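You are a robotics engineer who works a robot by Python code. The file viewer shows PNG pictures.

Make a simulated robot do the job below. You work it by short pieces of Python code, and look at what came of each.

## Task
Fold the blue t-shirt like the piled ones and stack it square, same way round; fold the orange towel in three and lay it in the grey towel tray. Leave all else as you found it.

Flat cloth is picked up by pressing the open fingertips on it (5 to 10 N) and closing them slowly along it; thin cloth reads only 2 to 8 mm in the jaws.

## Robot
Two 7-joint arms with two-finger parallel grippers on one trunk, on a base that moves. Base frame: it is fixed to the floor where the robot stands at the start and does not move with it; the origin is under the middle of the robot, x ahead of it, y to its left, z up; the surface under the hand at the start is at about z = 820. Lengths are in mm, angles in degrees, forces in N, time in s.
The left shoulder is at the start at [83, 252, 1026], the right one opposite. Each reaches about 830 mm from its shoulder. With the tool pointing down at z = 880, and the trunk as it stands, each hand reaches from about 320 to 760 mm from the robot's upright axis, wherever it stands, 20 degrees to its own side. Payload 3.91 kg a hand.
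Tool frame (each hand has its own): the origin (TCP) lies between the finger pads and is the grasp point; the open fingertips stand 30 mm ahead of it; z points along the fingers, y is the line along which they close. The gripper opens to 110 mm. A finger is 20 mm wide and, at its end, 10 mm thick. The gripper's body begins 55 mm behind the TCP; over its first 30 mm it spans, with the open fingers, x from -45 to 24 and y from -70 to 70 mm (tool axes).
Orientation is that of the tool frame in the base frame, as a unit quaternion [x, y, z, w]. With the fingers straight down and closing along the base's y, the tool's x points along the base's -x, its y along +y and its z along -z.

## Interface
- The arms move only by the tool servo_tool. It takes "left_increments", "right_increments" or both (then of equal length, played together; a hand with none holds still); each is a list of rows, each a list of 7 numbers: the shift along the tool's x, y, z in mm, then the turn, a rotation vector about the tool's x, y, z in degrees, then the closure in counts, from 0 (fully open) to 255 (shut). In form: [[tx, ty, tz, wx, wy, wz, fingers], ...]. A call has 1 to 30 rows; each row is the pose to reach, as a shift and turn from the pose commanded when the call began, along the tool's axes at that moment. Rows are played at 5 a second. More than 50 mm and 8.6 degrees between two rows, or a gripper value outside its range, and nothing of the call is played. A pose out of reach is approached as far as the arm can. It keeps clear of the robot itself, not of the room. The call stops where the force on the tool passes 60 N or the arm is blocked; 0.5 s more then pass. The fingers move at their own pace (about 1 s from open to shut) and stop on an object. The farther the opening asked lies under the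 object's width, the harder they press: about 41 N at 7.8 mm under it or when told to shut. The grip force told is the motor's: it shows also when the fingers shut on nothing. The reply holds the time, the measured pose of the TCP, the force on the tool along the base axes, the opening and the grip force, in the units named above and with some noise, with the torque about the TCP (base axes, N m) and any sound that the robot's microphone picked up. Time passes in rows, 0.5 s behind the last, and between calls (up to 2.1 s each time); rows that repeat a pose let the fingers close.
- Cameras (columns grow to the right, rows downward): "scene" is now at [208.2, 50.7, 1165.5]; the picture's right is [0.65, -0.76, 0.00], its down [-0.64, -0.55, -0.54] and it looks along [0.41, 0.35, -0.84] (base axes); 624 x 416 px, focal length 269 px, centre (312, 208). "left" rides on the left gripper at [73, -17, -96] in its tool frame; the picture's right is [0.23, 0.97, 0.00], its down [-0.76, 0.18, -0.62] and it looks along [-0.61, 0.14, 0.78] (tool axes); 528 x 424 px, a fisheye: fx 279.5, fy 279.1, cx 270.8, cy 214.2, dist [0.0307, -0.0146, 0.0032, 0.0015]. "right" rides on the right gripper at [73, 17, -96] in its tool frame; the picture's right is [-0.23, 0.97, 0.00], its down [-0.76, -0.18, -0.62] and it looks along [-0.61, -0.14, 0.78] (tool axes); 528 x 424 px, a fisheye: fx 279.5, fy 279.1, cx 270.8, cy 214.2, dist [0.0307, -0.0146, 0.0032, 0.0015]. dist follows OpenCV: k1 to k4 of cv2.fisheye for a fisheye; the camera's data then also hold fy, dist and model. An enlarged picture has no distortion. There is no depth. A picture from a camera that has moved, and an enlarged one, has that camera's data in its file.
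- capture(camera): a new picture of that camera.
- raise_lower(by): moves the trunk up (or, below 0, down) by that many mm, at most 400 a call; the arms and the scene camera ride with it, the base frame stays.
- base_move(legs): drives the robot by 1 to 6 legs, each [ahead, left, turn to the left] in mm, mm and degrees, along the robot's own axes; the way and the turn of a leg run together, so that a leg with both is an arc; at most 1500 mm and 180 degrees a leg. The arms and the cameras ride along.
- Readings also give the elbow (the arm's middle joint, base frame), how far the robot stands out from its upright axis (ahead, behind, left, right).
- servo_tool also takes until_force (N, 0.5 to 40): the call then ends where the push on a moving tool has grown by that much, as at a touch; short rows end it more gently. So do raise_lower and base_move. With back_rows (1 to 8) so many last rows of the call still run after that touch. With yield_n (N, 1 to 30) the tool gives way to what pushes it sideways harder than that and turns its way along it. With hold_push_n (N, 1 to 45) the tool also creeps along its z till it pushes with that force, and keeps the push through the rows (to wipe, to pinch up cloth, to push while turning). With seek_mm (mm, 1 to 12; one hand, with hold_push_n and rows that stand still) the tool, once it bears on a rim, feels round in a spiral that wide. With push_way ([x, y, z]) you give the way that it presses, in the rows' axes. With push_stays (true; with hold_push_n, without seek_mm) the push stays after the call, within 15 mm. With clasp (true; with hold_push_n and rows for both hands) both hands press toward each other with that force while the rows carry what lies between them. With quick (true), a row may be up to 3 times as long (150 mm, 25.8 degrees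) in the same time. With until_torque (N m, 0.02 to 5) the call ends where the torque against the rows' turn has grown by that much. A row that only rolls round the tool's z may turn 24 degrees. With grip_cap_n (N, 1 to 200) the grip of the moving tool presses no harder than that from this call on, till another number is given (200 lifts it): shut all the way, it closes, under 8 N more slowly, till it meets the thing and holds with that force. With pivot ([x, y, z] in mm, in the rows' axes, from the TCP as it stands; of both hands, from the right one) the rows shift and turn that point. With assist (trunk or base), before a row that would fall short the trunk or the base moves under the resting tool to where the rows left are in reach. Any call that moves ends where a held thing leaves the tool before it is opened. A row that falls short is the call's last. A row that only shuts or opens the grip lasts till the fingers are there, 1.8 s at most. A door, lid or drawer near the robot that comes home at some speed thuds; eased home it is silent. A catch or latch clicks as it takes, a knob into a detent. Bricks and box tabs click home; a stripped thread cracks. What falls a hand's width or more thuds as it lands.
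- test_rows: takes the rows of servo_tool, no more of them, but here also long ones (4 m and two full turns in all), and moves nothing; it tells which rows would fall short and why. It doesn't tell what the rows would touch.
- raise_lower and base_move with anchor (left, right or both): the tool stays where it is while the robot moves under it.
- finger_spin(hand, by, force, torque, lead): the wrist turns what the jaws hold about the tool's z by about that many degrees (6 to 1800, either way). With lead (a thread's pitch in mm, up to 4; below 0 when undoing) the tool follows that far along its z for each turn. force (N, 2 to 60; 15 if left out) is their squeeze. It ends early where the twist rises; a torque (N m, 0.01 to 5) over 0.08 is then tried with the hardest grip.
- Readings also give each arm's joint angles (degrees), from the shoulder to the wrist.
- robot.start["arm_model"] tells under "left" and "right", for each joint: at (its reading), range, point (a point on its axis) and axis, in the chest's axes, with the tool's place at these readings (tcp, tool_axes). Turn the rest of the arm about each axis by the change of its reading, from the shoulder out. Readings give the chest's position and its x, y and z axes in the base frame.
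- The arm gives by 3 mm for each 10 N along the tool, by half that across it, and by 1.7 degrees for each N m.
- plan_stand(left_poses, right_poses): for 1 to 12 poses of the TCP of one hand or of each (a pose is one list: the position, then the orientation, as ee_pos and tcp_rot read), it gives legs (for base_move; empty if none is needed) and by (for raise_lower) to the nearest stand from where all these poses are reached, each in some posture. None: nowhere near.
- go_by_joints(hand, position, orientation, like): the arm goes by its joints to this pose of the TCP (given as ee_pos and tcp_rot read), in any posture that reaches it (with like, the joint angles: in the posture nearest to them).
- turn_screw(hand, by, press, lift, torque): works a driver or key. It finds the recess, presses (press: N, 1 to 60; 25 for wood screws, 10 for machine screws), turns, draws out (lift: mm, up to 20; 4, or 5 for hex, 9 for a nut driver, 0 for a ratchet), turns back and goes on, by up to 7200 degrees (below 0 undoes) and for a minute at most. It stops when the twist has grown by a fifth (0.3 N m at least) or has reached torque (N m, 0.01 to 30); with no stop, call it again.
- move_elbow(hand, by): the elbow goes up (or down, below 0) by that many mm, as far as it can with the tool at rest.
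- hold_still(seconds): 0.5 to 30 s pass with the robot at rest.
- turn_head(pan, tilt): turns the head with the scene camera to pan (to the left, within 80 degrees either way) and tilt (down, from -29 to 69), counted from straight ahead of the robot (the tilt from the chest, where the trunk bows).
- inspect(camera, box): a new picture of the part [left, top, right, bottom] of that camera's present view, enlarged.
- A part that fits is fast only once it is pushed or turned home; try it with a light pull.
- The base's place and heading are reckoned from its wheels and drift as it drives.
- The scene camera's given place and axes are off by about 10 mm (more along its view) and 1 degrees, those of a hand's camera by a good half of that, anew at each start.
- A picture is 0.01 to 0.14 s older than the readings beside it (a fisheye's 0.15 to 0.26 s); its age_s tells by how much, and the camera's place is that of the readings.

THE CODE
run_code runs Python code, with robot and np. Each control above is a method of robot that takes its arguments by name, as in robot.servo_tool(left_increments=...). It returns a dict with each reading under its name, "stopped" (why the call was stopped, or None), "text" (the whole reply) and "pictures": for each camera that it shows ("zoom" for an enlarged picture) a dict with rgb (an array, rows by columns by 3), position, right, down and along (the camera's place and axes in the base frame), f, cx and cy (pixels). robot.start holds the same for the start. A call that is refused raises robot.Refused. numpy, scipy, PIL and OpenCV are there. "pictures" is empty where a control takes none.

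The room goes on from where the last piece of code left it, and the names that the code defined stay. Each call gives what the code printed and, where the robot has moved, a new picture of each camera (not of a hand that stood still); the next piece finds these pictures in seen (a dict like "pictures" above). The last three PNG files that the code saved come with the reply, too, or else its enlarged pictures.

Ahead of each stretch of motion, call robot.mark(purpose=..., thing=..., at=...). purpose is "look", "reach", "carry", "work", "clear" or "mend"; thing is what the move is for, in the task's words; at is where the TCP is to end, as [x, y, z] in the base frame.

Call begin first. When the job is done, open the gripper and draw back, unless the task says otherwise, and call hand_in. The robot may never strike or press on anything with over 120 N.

Request:
begin()

```text
The code runs in /workdir/runs/start0.
clock: 0.0
left_ee_pos: [399.9, 442.7, 1018.0]
left_tcp_rot: [-0.004, 1.0, 0.0, 0.002]
left_force: [0.0, 0.0, 0.0]
left_torque: [0.0, 0.0, 0.0]
left_opening: 110.0
left_grip_force: 0.1
left_joint angles: [30.3, 110.4, 22.4, 111.1, 115.6, -98.2, 28.2]
left_elbow: [119.9, 560.0, 1149.9]
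right_ee_pos: [460.9, 11.7, 998.0]
right_tcp_rot: [0.004, 1.0, 0.002, 0.001]
right_force: [0.0, 0.0, 0.0]
right_torque: [0.0, 0.0, 0.0]
right_opening: 110.0
right_grip_force: 0.0
right_joint angles: [143.8, 11.1, -85.5, 92.1, -70.5, 97.0, -96.5]
right_elbow: [394.8, -287.0, 1139.1]
trunk travel left (down, up): [-286.0, 228.0]
robot x, y, heading: [-0.5, 1.6, -0.2]
stands out: [500.0, 320.0, 640.0, 340.0]
chest position: [66.4, -0.1, 1037.0]
chest axes: [[0.8258, 0.0, -0.564], [0.0, 1.0, 0.0], [0.564, 0.0, 0.8258]]
head pan, tilt: [40.5, 57.1]
at 0 s; pictures: scene, right, left
```

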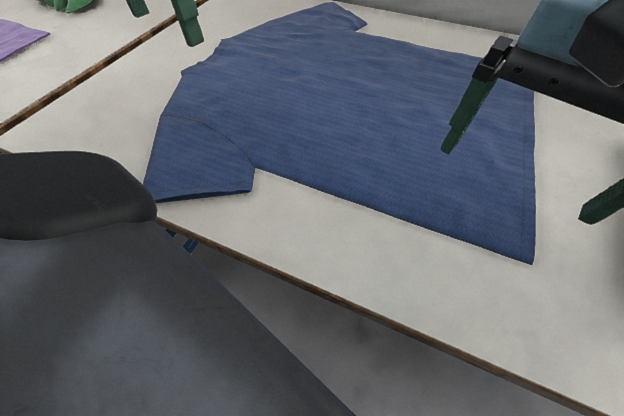

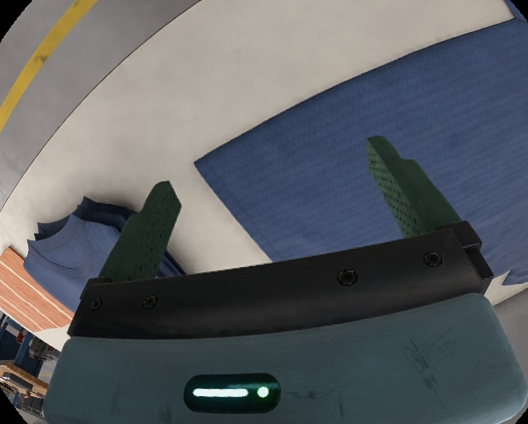

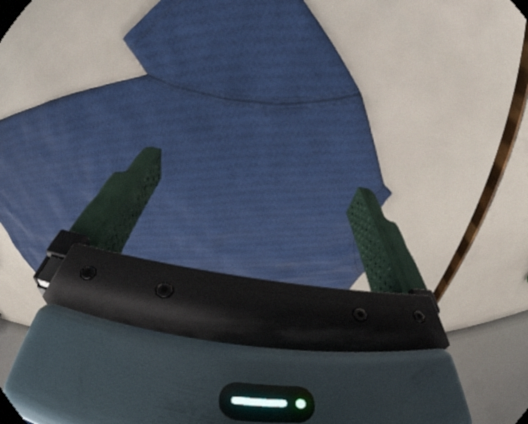

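```python
import pickle, os
from PIL import Image
print(robot.start.keys())
print({k:(v if k!='rgb' else v.shape) for k,v in robot.start['pictures']['scene'].items()})
print({k:(v if k!='rgb' else v.shape) for k,v in robot.start['pictures']['left'].items()})
print(robot.start['arm_model'])
PICS={}
PICS['s0']=robot.start['pictures']['scene']
PICS['l0']=robot.start['pictures']['left']
PICS['r0']=robot.start['pictures']['right']
robot.mark(purpose="look", thing="pile of t-shirts, orange towel and grey towel tray", at=[460.9,11.7,998.0])
r=robot.turn_head(pan=-35,tilt=45)
print(r['text'])
print(r['pictures'].keys())
```

```text
dict_keys(['stopped', 'text', 'clock', 'left_ee_pos', 'left_tcp_rot', 'left_force', 'left_torque', 'left_opening', 'left_grip_force', 'left_joint angles', 'left_elbow', 'right_ee_pos', 'right_tcp_rot', 'right_force', 'right_torque', 'right_opening', 'right_grip_force', 'right_joint angles', 'right_elbow', 'trunk travel left (down, up)', 'robot x, y, heading', 'stands out', 'chest position', 'chest axes', 'head pan, tilt', 'pictures', 'arm_model'])
{'position': array([ 208.2,   50.7, 1165.5]), 'right': array([ 0.6499, -0.76  ,  0.    ]), 'down': array([-0.638 , -0.5455, -0.5435]), 'along': array([ 0.4131,  0.3532, -0.8394]), 'f': 269.3, 'cx': 312.0, 'cy': 208.0, 'age_s': 0.127, 'rgb': (416, 624, 3)}
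{'position': array([ 328.3,  425.2, 1114.1]), 'right': array([-2.349e-01,  9.721e-01, -5.000e-04]), 'down': array([0.7572, 0.1833, 0.627 ]), 'along': array([ 0.6095,  0.1469, -0.779 ]), 'f': 279.5, 'cx': 270.8, 'cy': 214.2, 'fy': 279.1, 'dist': array([ 0.0307, -0.0146,  0.0032,  0.0015]), 'model': 'fisheye', 'age_s': 0.201, 'rgb': (424, 528, 3)}
{'left': {'at': [30.29, 110.44, 22.4, 111.14, 115.64, -98.21, 28.24], 'range': [[-66.0, 170.0], [-23.0, 147.0], [-147.0, 147.0], [2.0, 144.0], [-164.0, 164.0], [-115.0, 115.0], [-172.0, 172.0]], 'point': [[20.0, 182.0, 0.0], [20.0, 252.0, 0.0], [2.4, 345.6, 30.1], [-20.1, 559.9, 123.6], [44.6, 539.2, 200.7], [178.4, 442.7, 328.9], [209.6, 442.7, 283.6]], 'axis': [[0.0, -1.0, 0.0], [0.8635, 0.0, 0.5043], [0.1761, -0.9371, -0.3015], [0.766, 0.3228, -0.556], [-0.6402, 0.462, -0.6138], [-0.3843, -0.8844, -0.2648], [-0.5669, -0.0004, 0.8238]], 'slides': [False, False, False, False, False, False, False], 'tcp': [286.1, 442.8, 172.4], 'tool_axes': [[-0.8238, -0.0073, -0.5669], [-0.0062, 1.0, -0.0038], [0.5669, 0.0004, -0.8238]]}, 'right': {'at': [143.85, 11.1, -85.47, 92.06, -70.47, 97.03, -96.52], 'range': [[-66.0, 170.0], [-23.0, 147.0], [-147.0, 147.0], [2.0, 144.0], [-164.0, 164.0], [-115.0, 115.0], [-172.0, 172.0]], 'point': [[20.0, -182.0, 0.0], [20.0, -252.0, 0.0], [77.8, -271.2, 79.1], [214.1, -286.8, 269.7], [234.4, -194.7, 310.7], [240.4, 11.0, 346.8], [271.5, 11.2, 301.5]], 'axis': [[0.0, -1.0, 0.0], [0.8075, 0.0, -0.5899], [0.5789, -0.1926, 0.7923], [-0.8139, -0.0774, 0.5758], [0.0287, 0.9845, 0.1729], [-0.819, 0.1223, -0.5606], [0.5653, 0.0041, -0.8249]], 'slides': [False, False, False, False, False, False, False], 'tcp': [347.8, 11.8, 190.1], 'tool_axes': [[-0.8249, 0.0089, -0.5652], [0.005, 1.0, 0.0084], [0.5653, 0.0041,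 -0.8249]]}}
clock: 1.9
left_ee_pos: [399.9, 442.7, 1018.0]
left_tcp_rot: [-0.004, 1.0, 0.0, 0.002]
left_force: [0.0, 0.4, 0.2]
left_torque: [-0.06, 0.0, 0.0]
left_opening: 110.0
left_grip_force: 0.0
left_joint angles: [30.3, 110.4, 22.4, 111.1, 115.6, -98.2, 28.2]
left_elbow: [119.9, 560.0, 1149.9]
right_ee_pos: [460.9, 11.8, 998.0]
right_tcp_rot: [0.004, 1.0, 0.002, 0.001]
right_force: [0.0, 0.1, 0.0]
right_torque: [-0.01, 0.0, 0.0]
right_opening: 110.0
right_grip_force: 0.0
right_joint angles: [143.8, 11.1, -85.5, 92.1, -70.5, 97.0, -96.5]
right_elbow: [394.8, -287.0, 1139.1]
trunk travel left (down, up): [-286.0, 228.0]
robot x, y, heading: [-0.5, 1.6, -0.2]
stands out: [500.0, 320.0, 640.0, 340.0]
chest position: [66.4, -0.1, 1037.0]
chest axes: [[0.8258, 0.0, -0.564], [0.0, 1.0, 0.0], [0.564, 0.0, 0.8258]]
head pan, tilt: [-35.1, 45.0]
dict_keys([])
at 2 s; pictures: scene
```

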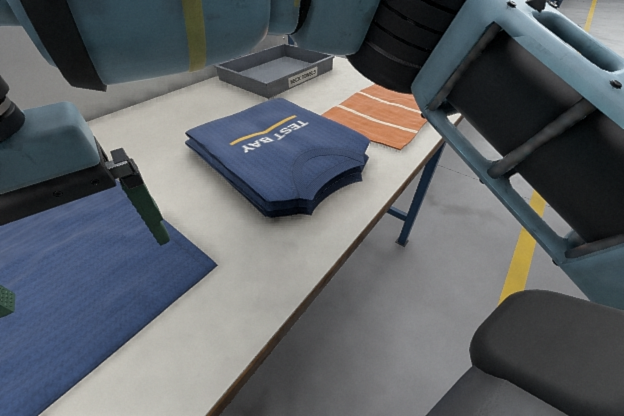

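```python
import cv2
from scipy.spatial.transform import Rotation as R
PICS['s1']=seen['scene']
def ray(p,u,v):
    u=np.asarray(u,float);v=np.asarray(v,float)
    x=(u-p['cx'])/p['f']; y=(v-p['cy'])/p.get('fy',p['f'])
    if p.get('model')=='fisheye':
        td=np.hypot(x,y); th=td.copy(); k=p['dist']
        for _ in range(12):
            th=td/(1+k[0]*th**2+k[1]*th**4+k[2]*th**6+k[3]*th**8)
        s=np.sin(th)/np.maximum(td,1e-9)
        c=np.stack([x*s,y*s,np.cos(th)],-1)
    else:
        c=np.stack([x,y,np.ones_like(x)],-1)
    M=np.array([p['right'],p['down'],p['along']])
    d=c@M
    return d/np.linalg.norm(d,axis=-1,keepdims=True)
def hit(p,u,v,z=820):
    d=ray(p,u,v); o=np.array(p['position'])
    t=(z-o[2])/d[...,2]
    return o+d*t[...,None]
def proj(p,P):
    P=np.asarray(P,float)
    M=np.array([p['right'],p['down'],p['along']])
    c=(P-np.array(p['position']))@M.T
    if p.get('model')=='fisheye':
        r=np.hypot(c[...,0],c[...,1]); th=np.arctan2(r,c[...,2]); k=p['dist']
        td=th*(1+k[0]*th**2+k[1]*th**4+k[2]*th**6+k[3]*th**8)
        s=td/np.maximum(r,1e-9)
        u=c[...,0]*s*p['f']+p['cx']; v=c[...,1]*s*p['fy']+p['cy']
        bad=th>1.5
    else:
        zz=np.maximum(c[...,2],1e-6)
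        u=c[...,0]/zz*p['f']+p['cx']; v=c[...,1]/zz*p.get('fy',p['f'])+p['cy']; bad=c[...,2]<=0
    u=np.where(bad,-1e4,u); v=np.where(bad,-1e4,v)
    return np.stack([u,v],-1)
def top(p,xr,yr,z=820,s=1.0,grid=100,name=None):
    # picture: up = +x, left = +y
    xs=np.arange(xr[1],xr[0],-1/s); ys=np.arange(yr[1],yr[0],-1/s)
    X,Y=np.meshgrid(xs,ys,indexing='ij')
    uv=proj(p,np.stack([X,Y,np.full_like(X,z)],-1)).astype(np.float32)
    im=cv2.remap(np.ascontiguousarray(p['rgb']),uv[...,0],uv[...,1],cv2.INTER_CUBIC)
    if grid: im=drawgrid(im,xr,yr,s,grid)
    if name: Image.fromarray(im).save(name)
    return im
def drawgrid(im,xr,yr,s,grid):
    ov=im.copy()
    for x in range(int(np.ceil(xr[0]/grid))*grid,int(xr[1])+1,grid):
        r_=int(round((xr[1]-x)*s)); cv2.line(ov,(0,r_),(im.shape[1],r_),(255,255,0),1)
    for y in range(int(np.ceil(yr[0]/grid))*grid,int(yr[1])+1,grid):
        c_=int(round((yr[1]-y)*s)); cv2.line(ov,(c_,0),(c_,im.shape[0]),(255,255,0),1)
    im=cv2.addWeighted(im,0.65,ov,0.35,0)
    for x in range(int(np.ceil(xr[0]/grid))*grid,int(xr[1])+1,grid):
        r_=int(round((xr[1]-x)*s)); cv2.putText(im,str(x),(2,r_-2),0,0.4,(255,0,0),1)
    for y in range(int(np.ceil(yr[0]/grid))*grid,int(yr[1])+1,grid):
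        c_=int(round((yr[1]-y)*s)); cv2.putText(im,str(y),(c_+2,12),0,0.4,(255,0,0),1)
    return im
a=top(PICS['s0'],(100,1000),(-300,900),name='t0.png')
b=top(PICS['s1'],(100,1100),(-1400,300),s=0.8,name='t1.png')
z=robot.inspect(camera='scene',box=[170,80,390,230]); PICS['z1']=z['pictures']['zoom']
Image.fromarray(PICS['z1']['rgb']).save('z1.png')
print(PICS['z1']['rgb'].shape)
```

```text
(416, 624, 3)
at 2 s; pictures: t0.png, t1.png, z1.png
```

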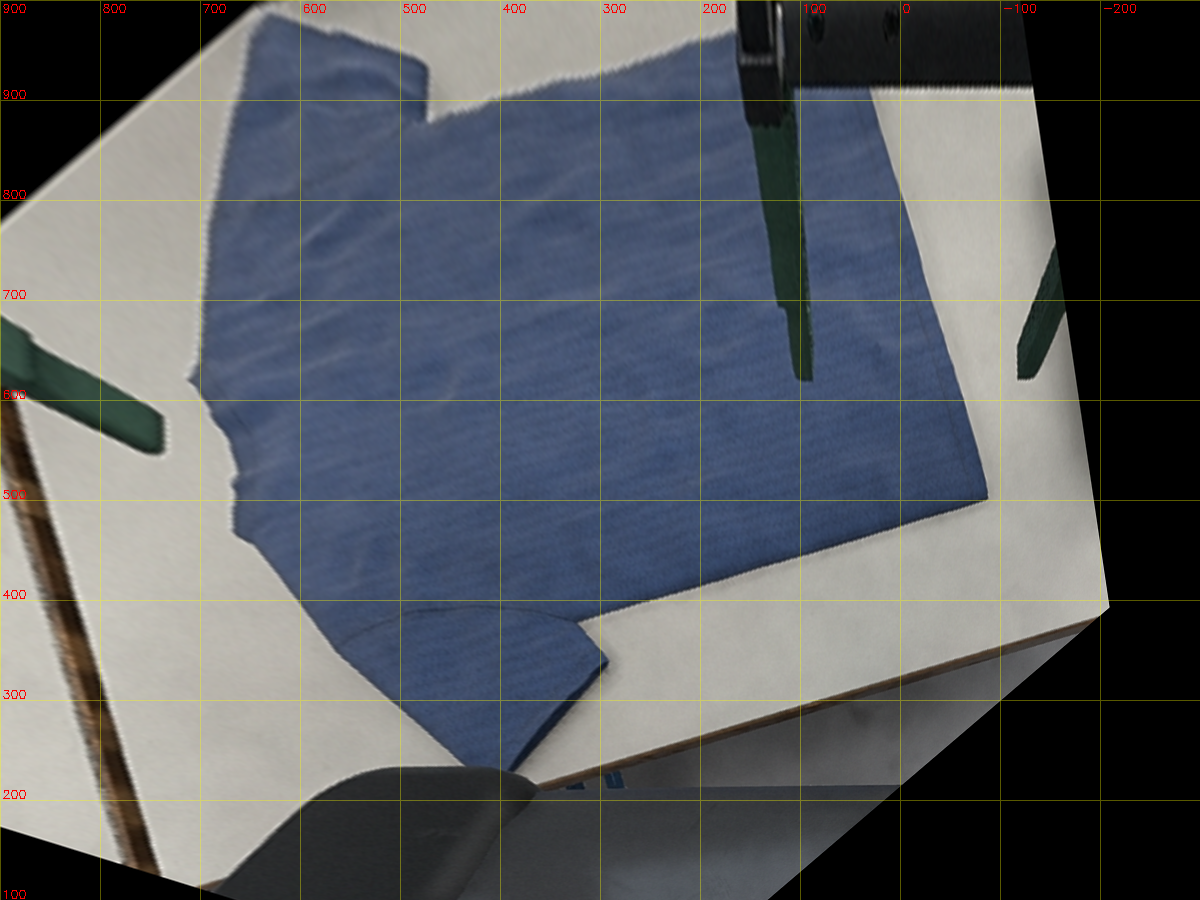

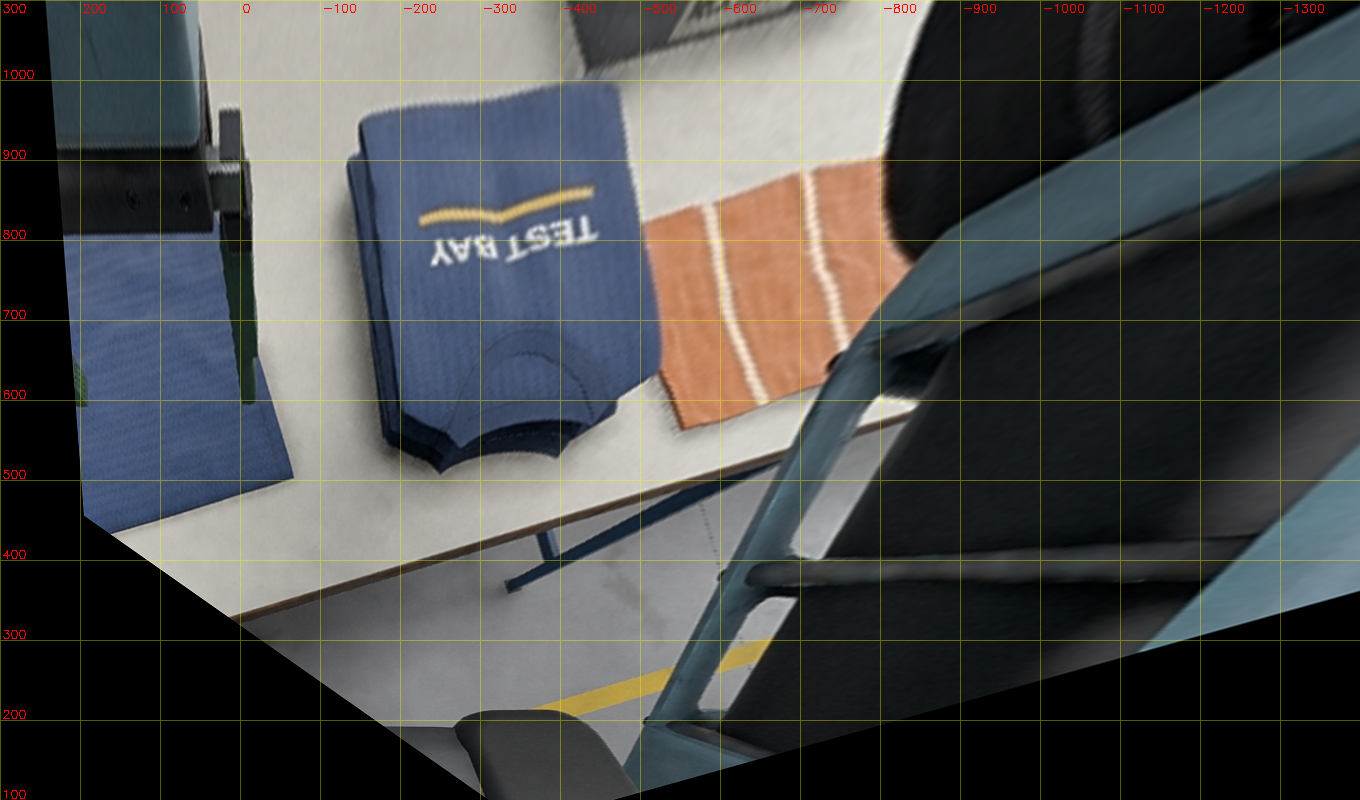

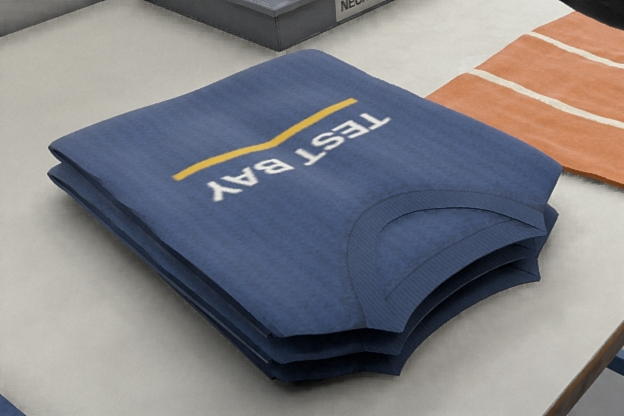

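```python
def zoom(cam,box,name,key=None):
    z=robot.inspect(camera=cam,box=box)['pictures']['zoom']
    if key: PICS[key]=z
    if name: Image.fromarray(z['rgb']).save(name)
    return z
def big(im,name,s=2,gain=1.0,gamma=1.0):
    im=np.clip(255*(im/255.0)**gamma*gain,0,255).astype(np.uint8)
    Image.fromarray(cv2.resize(im,None,fx=s,fy=s,interpolation=cv2.INTER_CUBIC)).save(name)
z=zoom('scene',[175,115,285,225],None,'z2'); big(z['rgb'],'a.png',2,1,0.6)
z=zoom('scene',[255,140,375,225],None,'z3'); big(z['rgb'],'b.png',2,1,0.6)
z=zoom('scene',[205,30,355,110],None,'z4'); big(z['rgb'],'c.png',2,1,0.9)
```

```text
at 2 s; pictures: a.png, b.png, c.png
```

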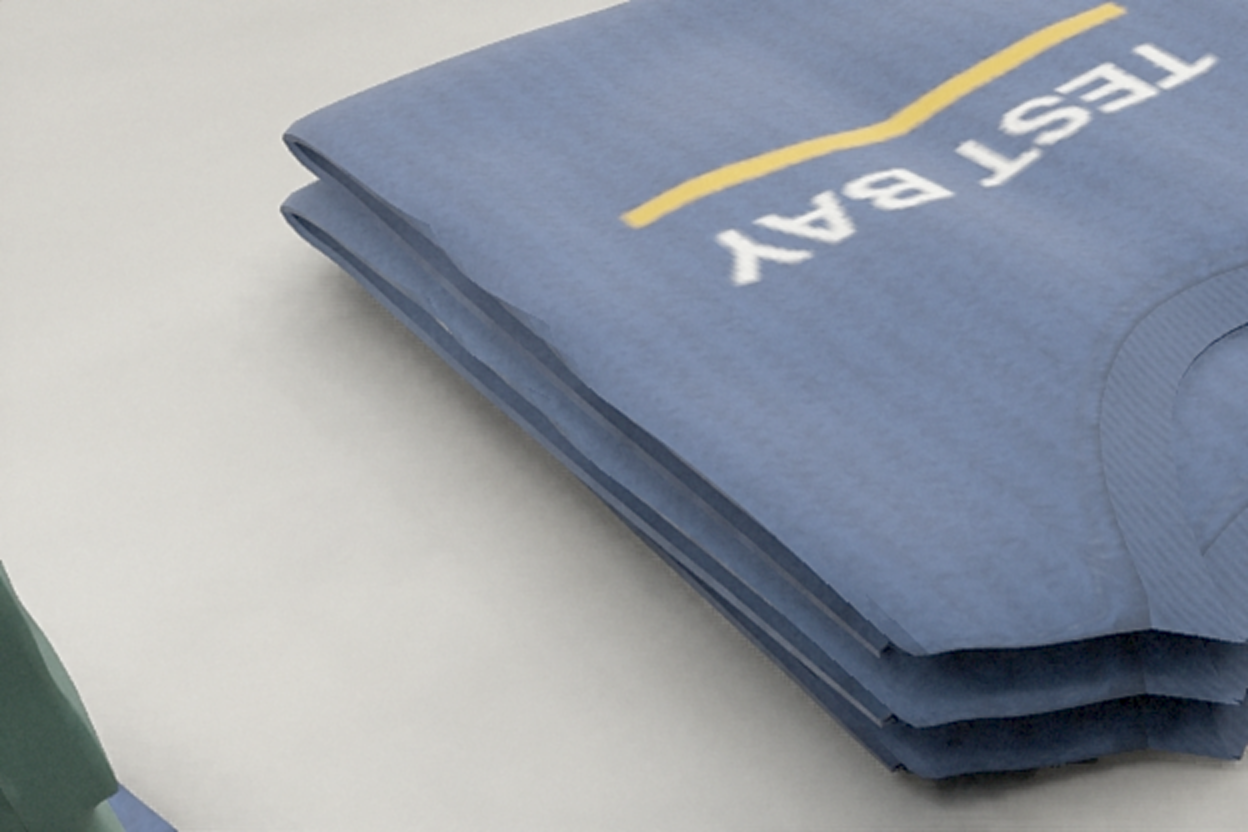

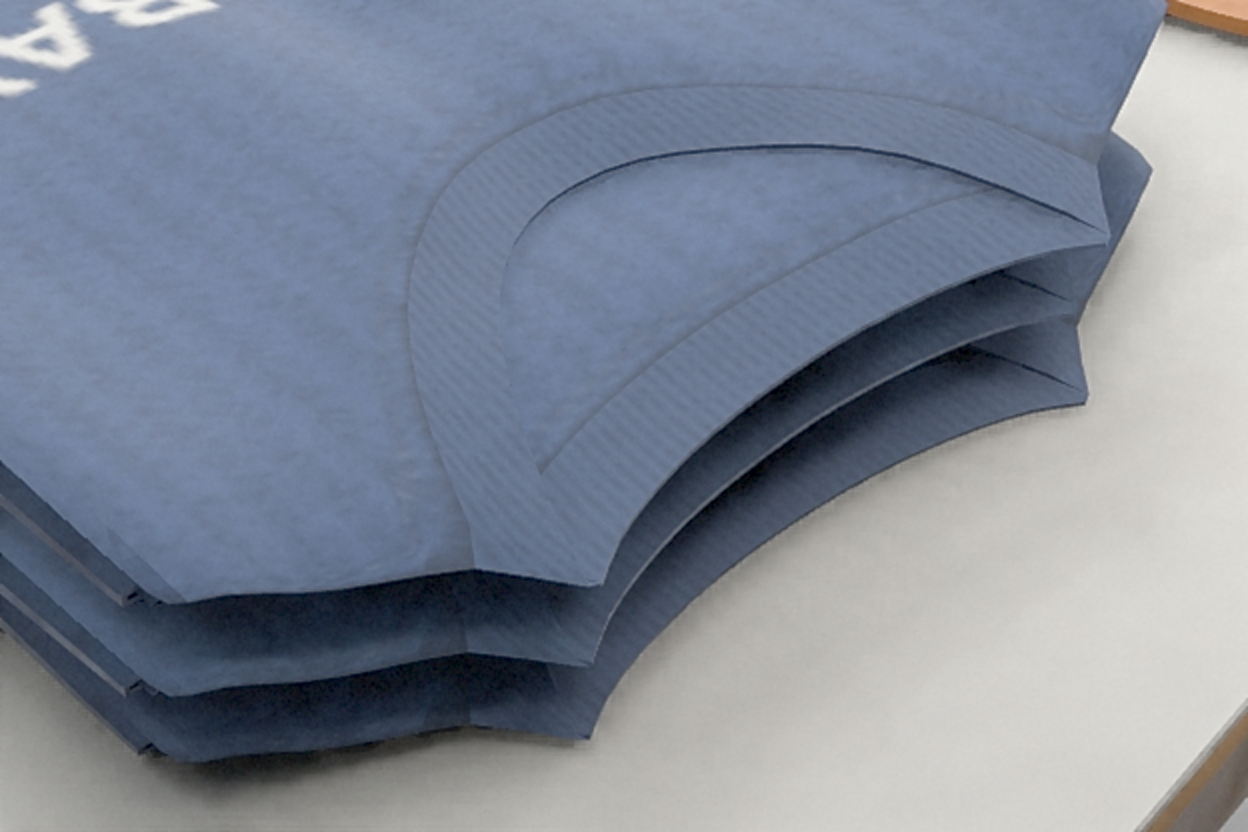

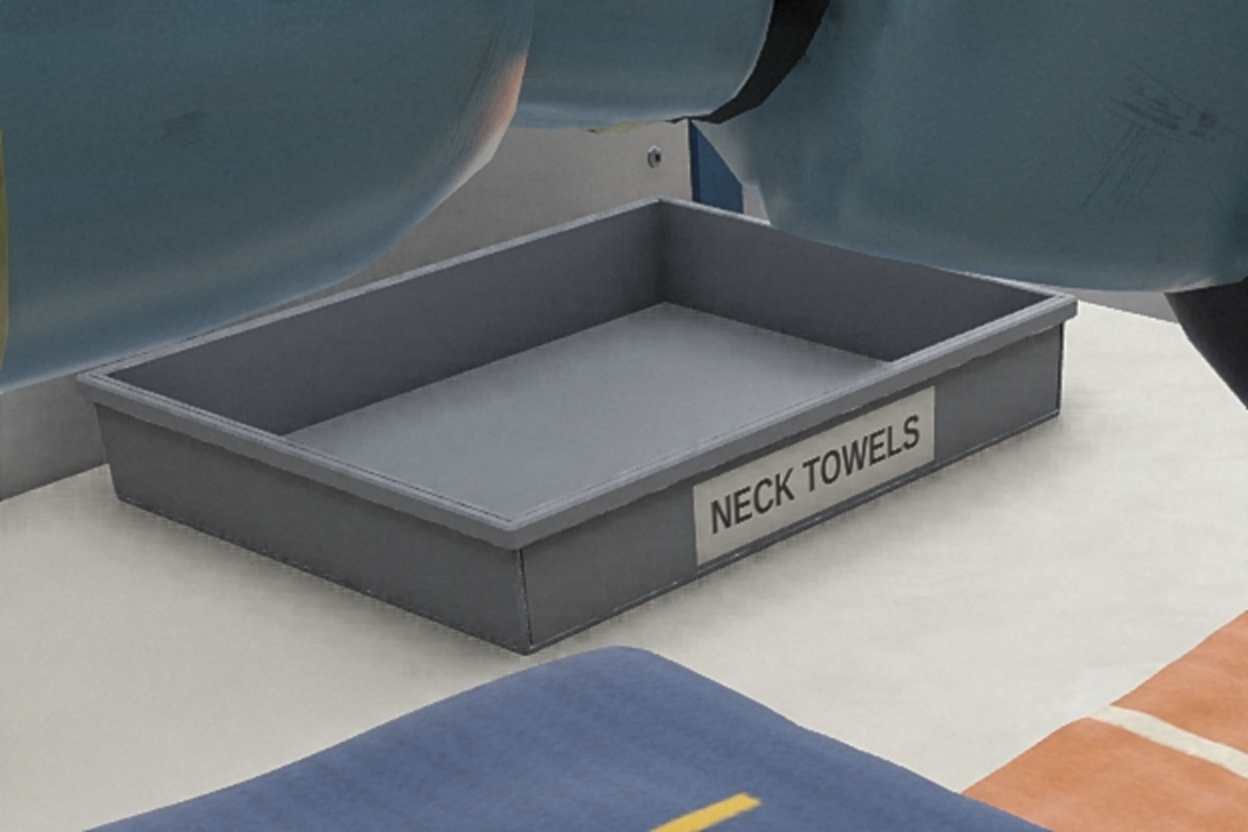

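```python
TH=np.radians(16.8)
def T2B(v,u,z=None):
    x=v*np.cos(TH)-u*np.sin(TH); y=v*np.sin(TH)+u*np.cos(TH)
    return np.array([x,y] if z is None else [x,y,z])
def B2T(P):
    P=np.asarray(P,float)
    o=P.copy(); o[...,0]=P[...,0]*np.cos(TH)+P[...,1]*np.sin(TH); o[...,1]=-P[...,0]*np.sin(TH)+P[...,1]*np.cos(TH)
    return o
DOWN=R.from_quat([0,1,0,0])
def ori(yaw=0,tilt=0,tdir=0):
    # table-frame yaw; tilt: fingers lean so that they point toward direction tdir (table frame)
    ax=np.array([np.sin(np.radians(tdir)),-np.cos(np.radians(tdir)),0])
    return R.from_euler('z',TH)*R.from_rotvec(ax*np.radians(tilt))*R.from_euler('z',yaw,degrees=True)*DOWN
for P in [(503,-88),(378,325),(880,472),(985,635),(935,473),(337,292),(215,415),(620,712),(468,667),(345,560),(210,360),(385,-200)]:
    print(P,B2T(P).round())
for t in (0,20,40):
  for v in (800,900,970,1100):
    l=list(T2B(v,350,850))+list(ori(0,t).as_quat()); r_=list(T2B(min(v,970),-200,850))+list(ori(0,t).as_quat())
    o=robot.plan_stand(left_poses=[l],right_poses=[r_]); print(t,v,o['text'])
```

```text
(503, -88) [ 456. -230.]
(378, 325) [456. 202.]
(880, 472) [979. 198.]
(985, 635) [1126.  323.]
(935, 473) [1032.  183.]
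(337, 292) [407. 182.]
(215, 415) [326. 335.]
(620, 712) [799. 502.]
(468, 667) [641. 503.]
(345, 560) [492. 436.]
(210, 360) [305. 284.]
(385, -200) [ 311. -303.]
0 800 legs: [[225.0, 75.0, 0.0], [0.0, 0.0, 15.0]]
by: 0.0
0 900 legs: [[225.0, 225.0, 0.0], [0.0, 0.0, 15.0]]
by: 100.0
0 970 legs: None
by: None
0 1100 legs: None
by: None
20 800 legs: [[150.0, 75.0, 0.0], [0.0, 0.0, 15.0]]
by: 0.0
20 900 legs: [[225.0, 75.0, 0.0], [0.0, 0.0, 15.0]]
by: 0.0
20 970 legs: [[225.0, 225.0, 0.0], [0.0, 0.0, 15.0]]
by: 100.0
20 1100 legs: None
by: None
40 800 legs: [[150.0, 75.0, 0.0]]
by: 0.0
40 900 legs: [[225.0, 0.0, 0.0], [0.0, 0.0, 15.0]]
by: 0.0
40 970 legs: [[225.0, 225.0, 0.0], [0.0, 0.0, 15.0]]
by: 100.0
40 1100 legs: None
by: None
at 2 s; pictures: scene
```

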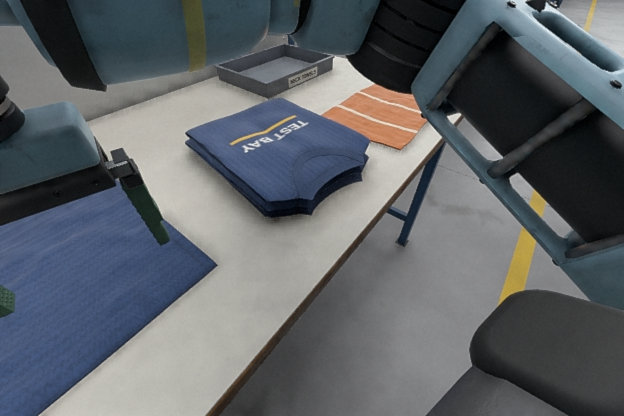

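```python
z=zoom('right',[10,170,150,310],None,'rz1'); big(z['rgb'],'a.png',2,1,0.7); print(z['rgb'].shape)
z=zoom('right',[150,110,270,210],None,'rz2'); big(z['rgb'],'b.png',2,1,1)
z=zoom('scene',[157,225,277,305],None,'z5'); big(z['rgb'],'c.png',2,1,1)
```

```text
(528, 528, 3)
at 2 s; pictures: a.png, b.png, c.png
```

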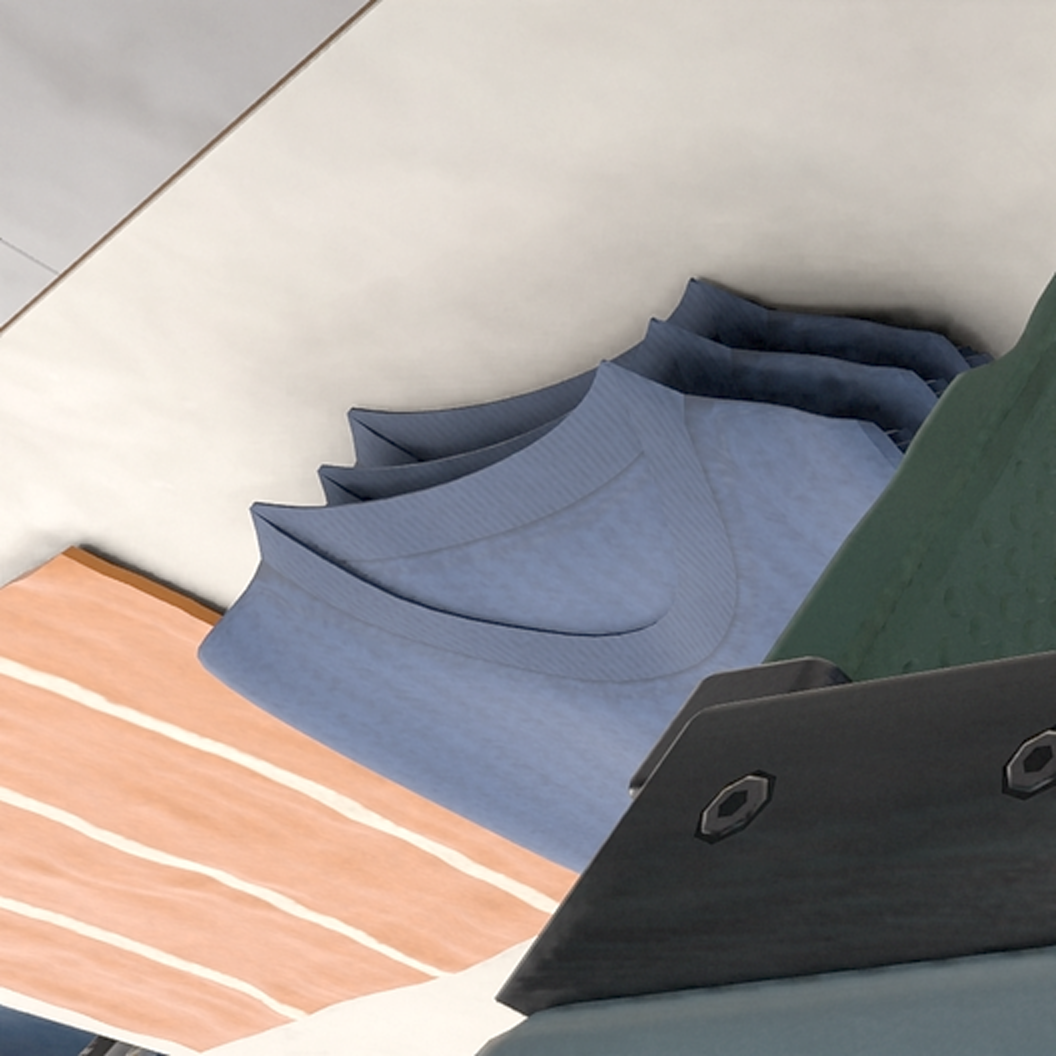

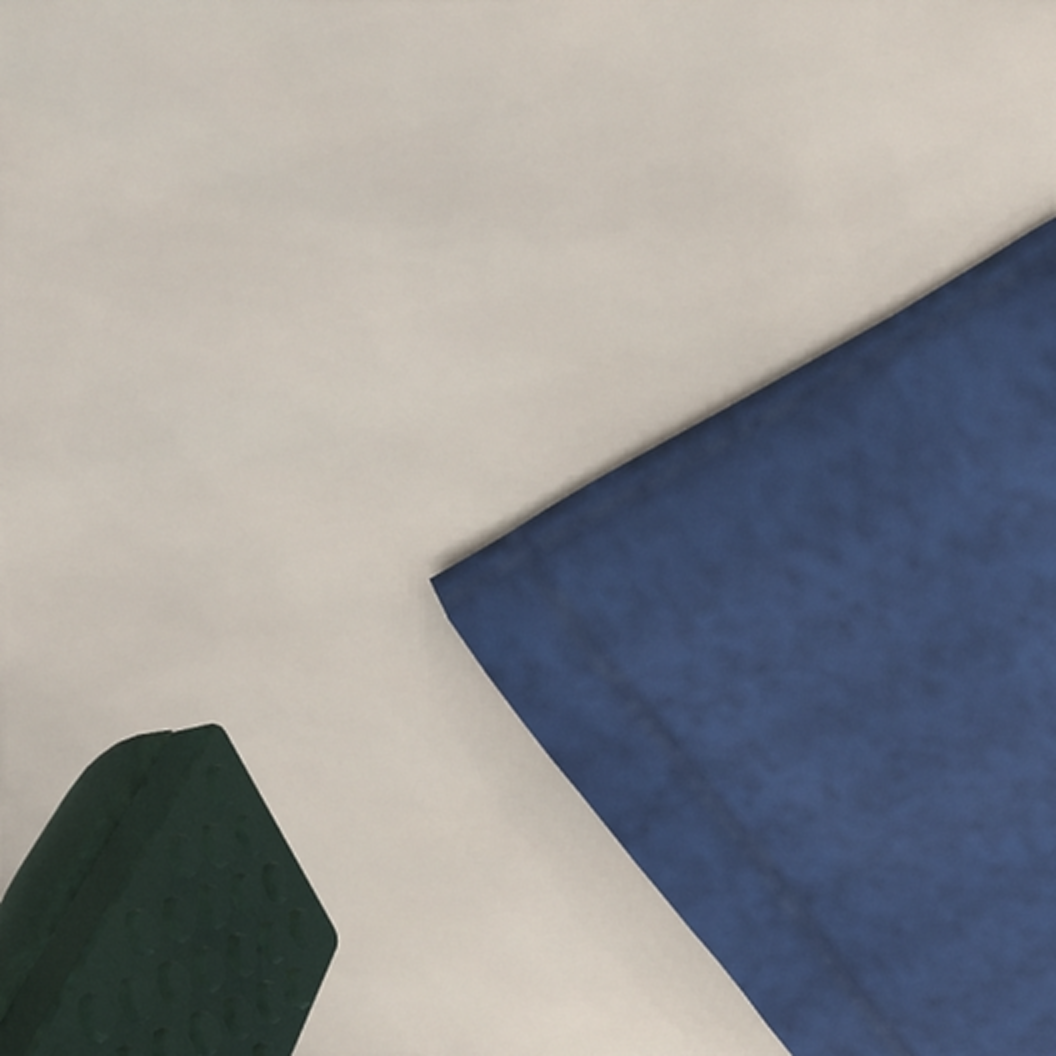

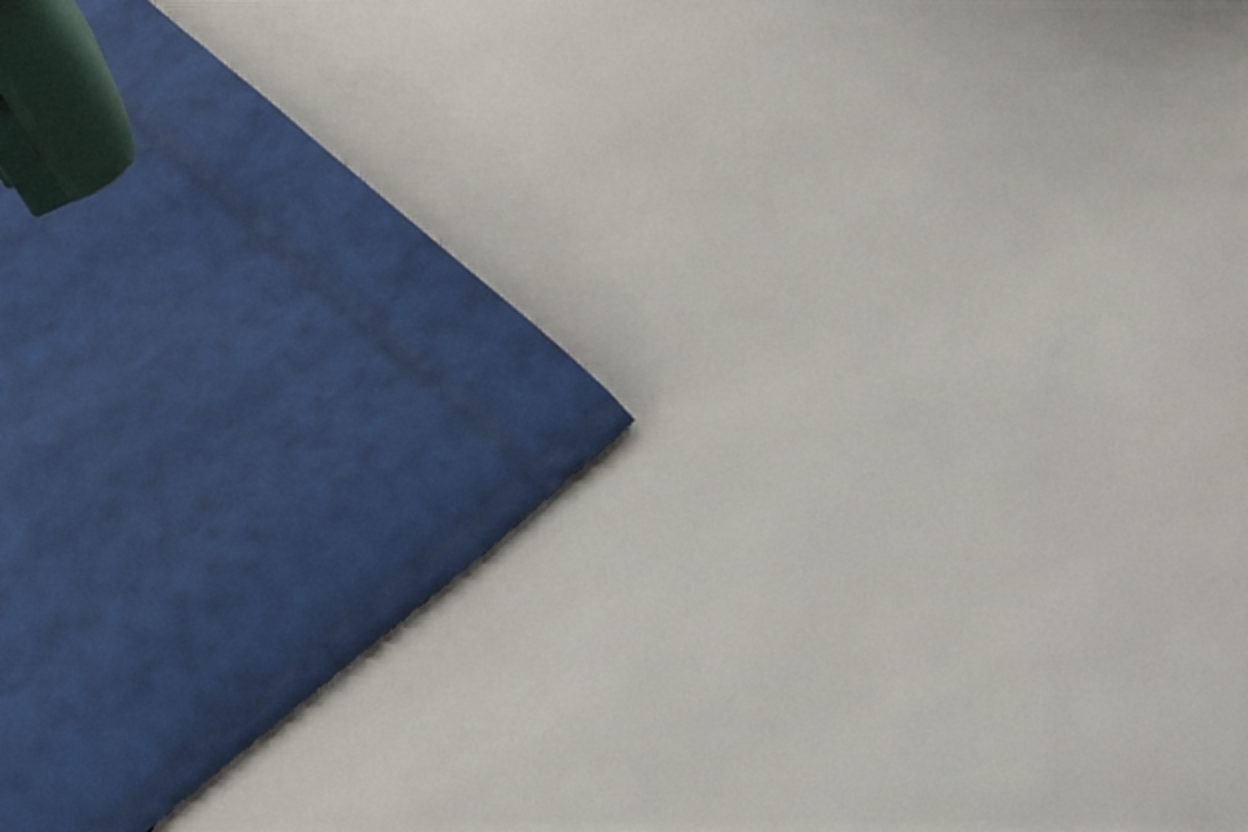

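```python
def tri(obs):
    A=np.zeros((3,3));b=np.zeros(3);L=[]
    for p,u,v in obs:
        d=ray(p,u,v);o=np.array(p['position']);M=np.eye(3)-np.outer(d,d);A+=M;b+=M@o;L.append((M,o))
    X=np.linalg.solve(A,b)
    return X.round(1),[round(float(np.linalg.norm(M@(X-o))),1) for M,o in L]
P=PICS
print('hem',tri([(P['z5'],634/2,420/2),(P['rz2'],431/2,579/2)]),tri([(P['s0'],533,264),(P['rz2'],431/2,579/2)]))
for nm,a,b in [('topL',(600,585),(604,360)),('midL',(592,665),(652,318)),('botL',(590,740),(694,278)),('topR',(1108,237),(252,503)),('botR',(1087,403),(350,408)),('topshL',(178,603),(872,422))]:
    X,e=tri([(P['z3'],a[0]/2,a[1]/2),(P['rz1'],b[0]/2,b[1]/2)]);print(nm,X,B2T(X).round(),e)
print(hit(P['z5'],634/2,420/2),hit(P['rz2'],431/2,579/2),hit(P['s0'],533,264))
print('underarm',tri([(P['s0'],255,168),(P['l0'],148,74)]),'cuff',tri([(P['s0'],252,191),(P['l0'],124,39)]),'collar',tri([(P['s0'],181,71),(P['l0'],391,193)]))
top(P['l0'],(100,1000),(-300,900),name='a.png');top(P['r0'],(100,1000),(-700,500),name='b.png');
```

```text
hem (array([492. , -70.8, 843.5]), [7.8, 7.8]) (array([515.8, -93.8, 805.2]), [0.7, 0.7])
topL [ 504.1 -250.6  864.5] [ 410. -386.  864.] [2.8, 2.8]
midL [ 503.5 -248.4  847.1] [ 410. -383.  847.] [3.4, 3.4]
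botL [ 502.9 -247.6  828.8] [ 410. -382.  829.] [3.8, 3.8]
topR [ 529.6 -397.3  860.2] [ 392. -533.  860.] [0.2, 0.2]
botR [ 523.6 -392.2  824.3] [ 388. -527.  824.] [1.3, 1.3]
topshL [ 527.1 -180.3  881.3] [ 452. -325.  881.] [3.3, 3.3]
[501.78481973 -67.24888892 820.        ] [509.13535375 -86.79382594 820.        ] [503.4029223  -88.57315692 820.        ]
underarm (array([386.6, 315.4, 828.9]), [13.0, 13.0]) cuff (array([351.4, 283.8, 827.6]), [13.2, 13.2]) collar (array([451.9, 602.3, 858. ]), [11.3, 11.3])
at 2 s; pictures: a.png, b.png
```

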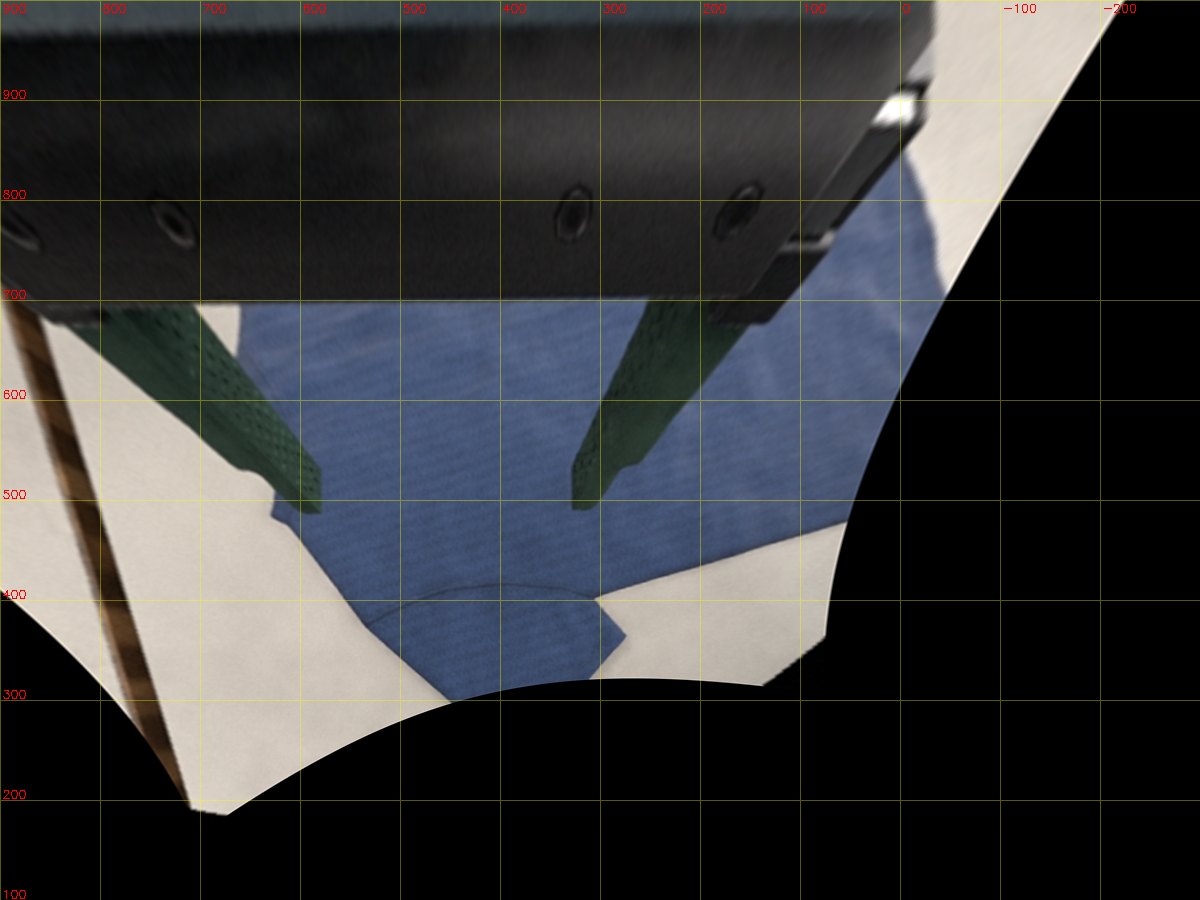

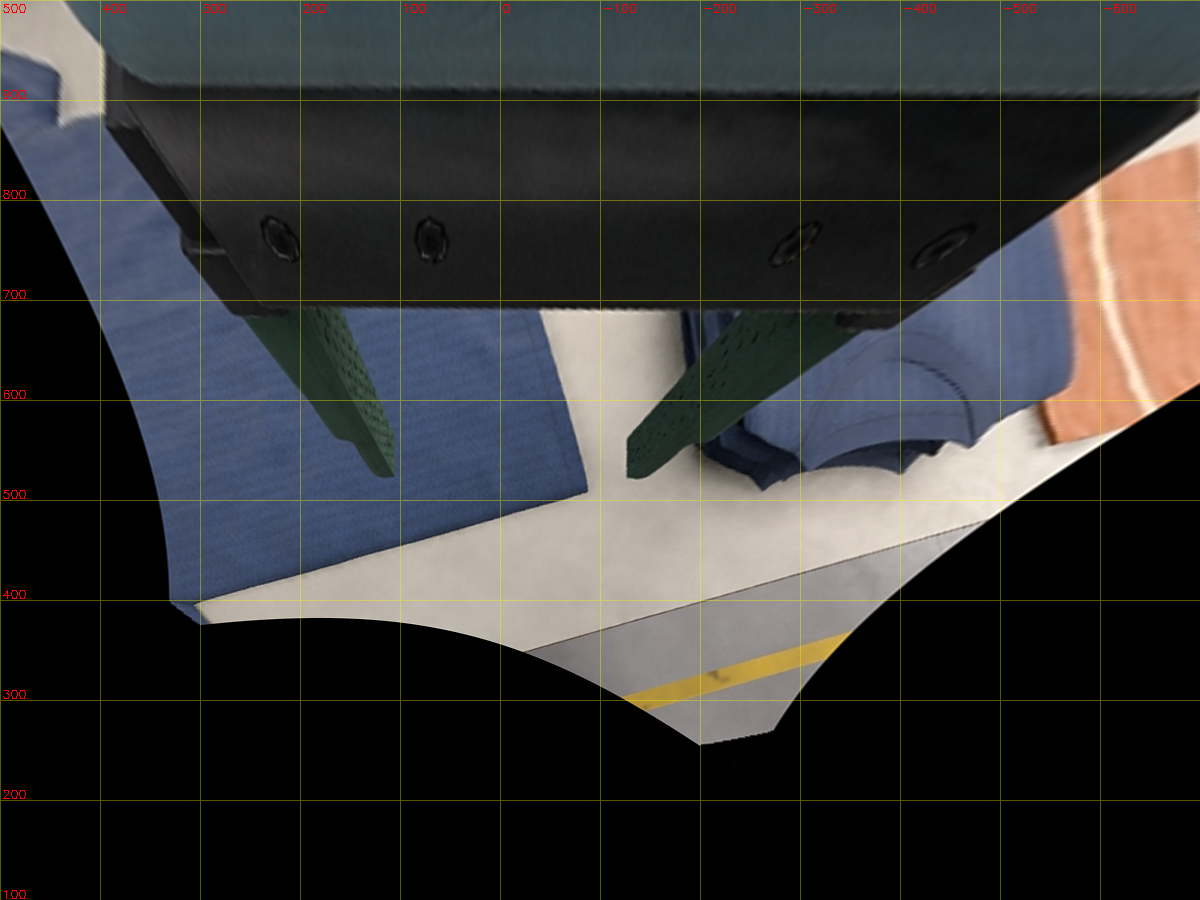

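```python
TH=np.radians(16.2)
LOG=[]
def brief(r):
    global LAST
    LAST=r; LOG.append({k:v for k,v in r.items() if k!='pictures'})
    print('t',r['clock'],'stop',r['stopped'],'base',r['robot x, y, heading'],'chest',r['chest position'])
    for h in ('left','right'):
        print(' ',h,'T',B2T(r[h+'_ee_pos']).round(1),'F',r[h+'_force'],'open',r[h+'_opening'],'grip',r[h+'_grip_force'],'q',r[h+'_joint angles'])
    ex=[l for l in r['text'].split('\n') if not any(l.startswith(k) for k in ('clock','left_','right_','trunk travel','robot x','stands out','chest','head pan'))]
    if ex: print('  ',ex)
g=T2B(-70,50); print(g)
robot.mark(purpose="reach", thing="blue t-shirt", at=[180,575,1018])
r=robot.base_move(legs=[[float(g[0]),float(g[1]),16.2]]); brief(r)
robot.mark(purpose="look", thing="blue t-shirt", at=r['left_ee_pos'])
r=robot.turn_head(pan=8,tilt=42); brief(r)
```

```text
[-81.1701133   28.48530686]
t 3.6 stop None base [-84.1, 16.1, 16.5] chest [-20.9, 35.4, 1037.0]
  left T [ 322.7  483.1 1018.2] F [-0.5, -0.1, -0.4] open 110.0 grip 0.0 q [30.3, 110.4, 22.4, 111.1, 115.6, -98.2, 28.2]
  right T [384.3  52.2 998.1] F [0.2, 0.3, -0.4] open 110.0 grip 0.1 q [143.9, 11.1, -85.5, 92.1, -70.5, 97.0, -96.5]
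t 5.1 stop None base [-84.4, 16.2, 16.5] chest [-20.7, 35.4, 1037.0]
  left T [ 322.6  483.2 1018.1] F [-0.3, 0.0, -0.2] open 110.0 grip 0.0 q [30.3, 110.4, 22.4, 111.1, 115.6, -98.2, 28.2]
  right T [384.3  52.2 997.9] F [0.4, 0.2, -0.3] open 110.0 grip 0.1 q [143.8, 11.1, -85.5, 92.1, -70.5, 97.0, -96.5]
at 5 s; pictures: scene, right, left
```

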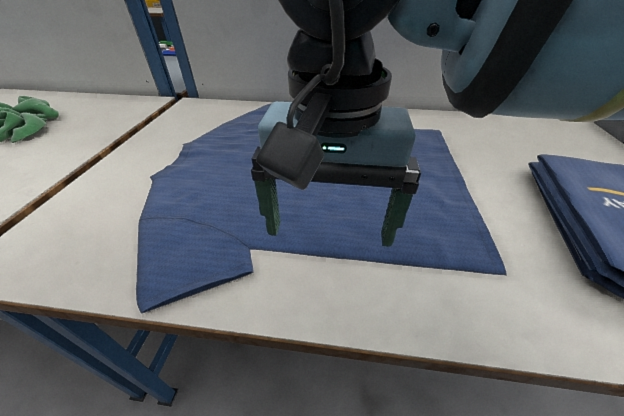

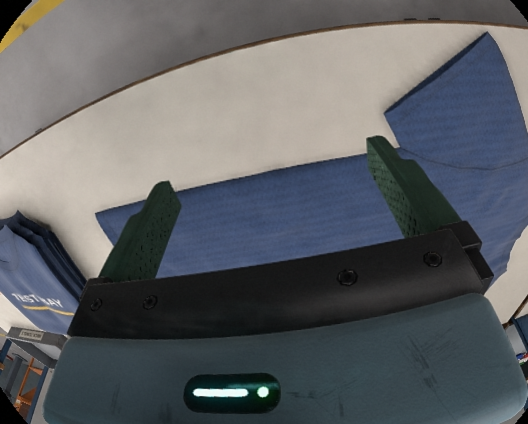

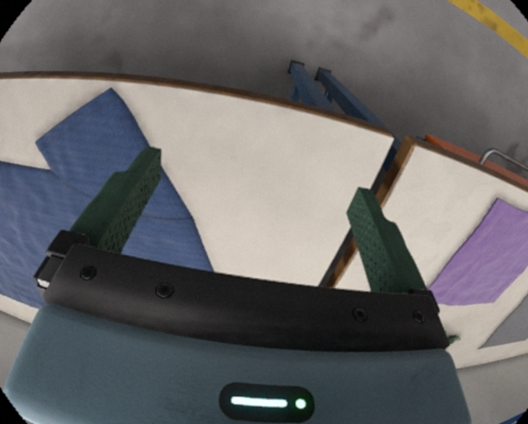

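```python
PICS['s2']=seen['scene'];PICS['l2']=seen['left'];PICS['r2']=seen['right']
R2=LAST
def crops(items,name,rad=12,s=8,cols=6):
    tiles=[]
    for k,u,v in items:
        im=PICS[k]['rgb']
        M=np.array([[s,0,(rad-u)*s],[0,s,(rad-v)*s]],float)
        t=cv2.warpAffine(np.ascontiguousarray(im),M,(2*rad*s,2*rad*s),flags=cv2.INTER_CUBIC)
        t=np.clip(255*(t/255.)**0.7,0,255).astype(np.uint8)
        cv2.drawMarker(t,(rad*s,rad*s),(255,0,0),cv2.MARKER_CROSS,10,1)
        cv2.putText(t,f"{k} {u},{v}",(3,14),0,0.45,(255,255,0),1)
        tiles.append(t)
    while len(tiles)%cols: tiles.append(np.zeros_like(tiles[0]))
    Image.fromarray(np.vstack([np.hstack(tiles[i:i+cols]) for i in range(0,len(tiles),cols)])).save(name)
OBS={'hemN':[('s0',533,264),('s1',217,265),('r0',194,162),('s2',506,274),('r2',95,213)],
'armN':[('s0',255,168),('l0',148,74),('r0',517,18),('s2',250,248),('r2',399,147),('l2',51,170)],
'cuffNlo':[('s0',252,191),('l0',124,39),('s2',252,272),('r2',384,113),('l2',36,142)],
'cuffNup':[('s2',141,312),('r2',488,32),('l2',112,88)],
'shN':[('s0',160,116),('l0',361,94),('s2',139,219),('l2',193,217)],
'colN':[('s0',181,71),('l0',391,193),('s2',150,177)],
'colF':[('s0',222,40),('s2',184,144)],
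'armF':[('s0',357,31),('r0',503,285)],
'pilebotL':[('s1',312,214),('r0',84,196),('r2',18,210)],
'corner':[('l2',394,138)],'hemF':[('s2',440,131)]}
crops([o for k in OBS for o in OBS[k]],'a.png')
z=zoom('scene',[240,150,430,260],None,'zf'); big(z['rgb'],'b.png',2,1,0.7)
```

```text
at 5 s; pictures: a.png, b.png
```

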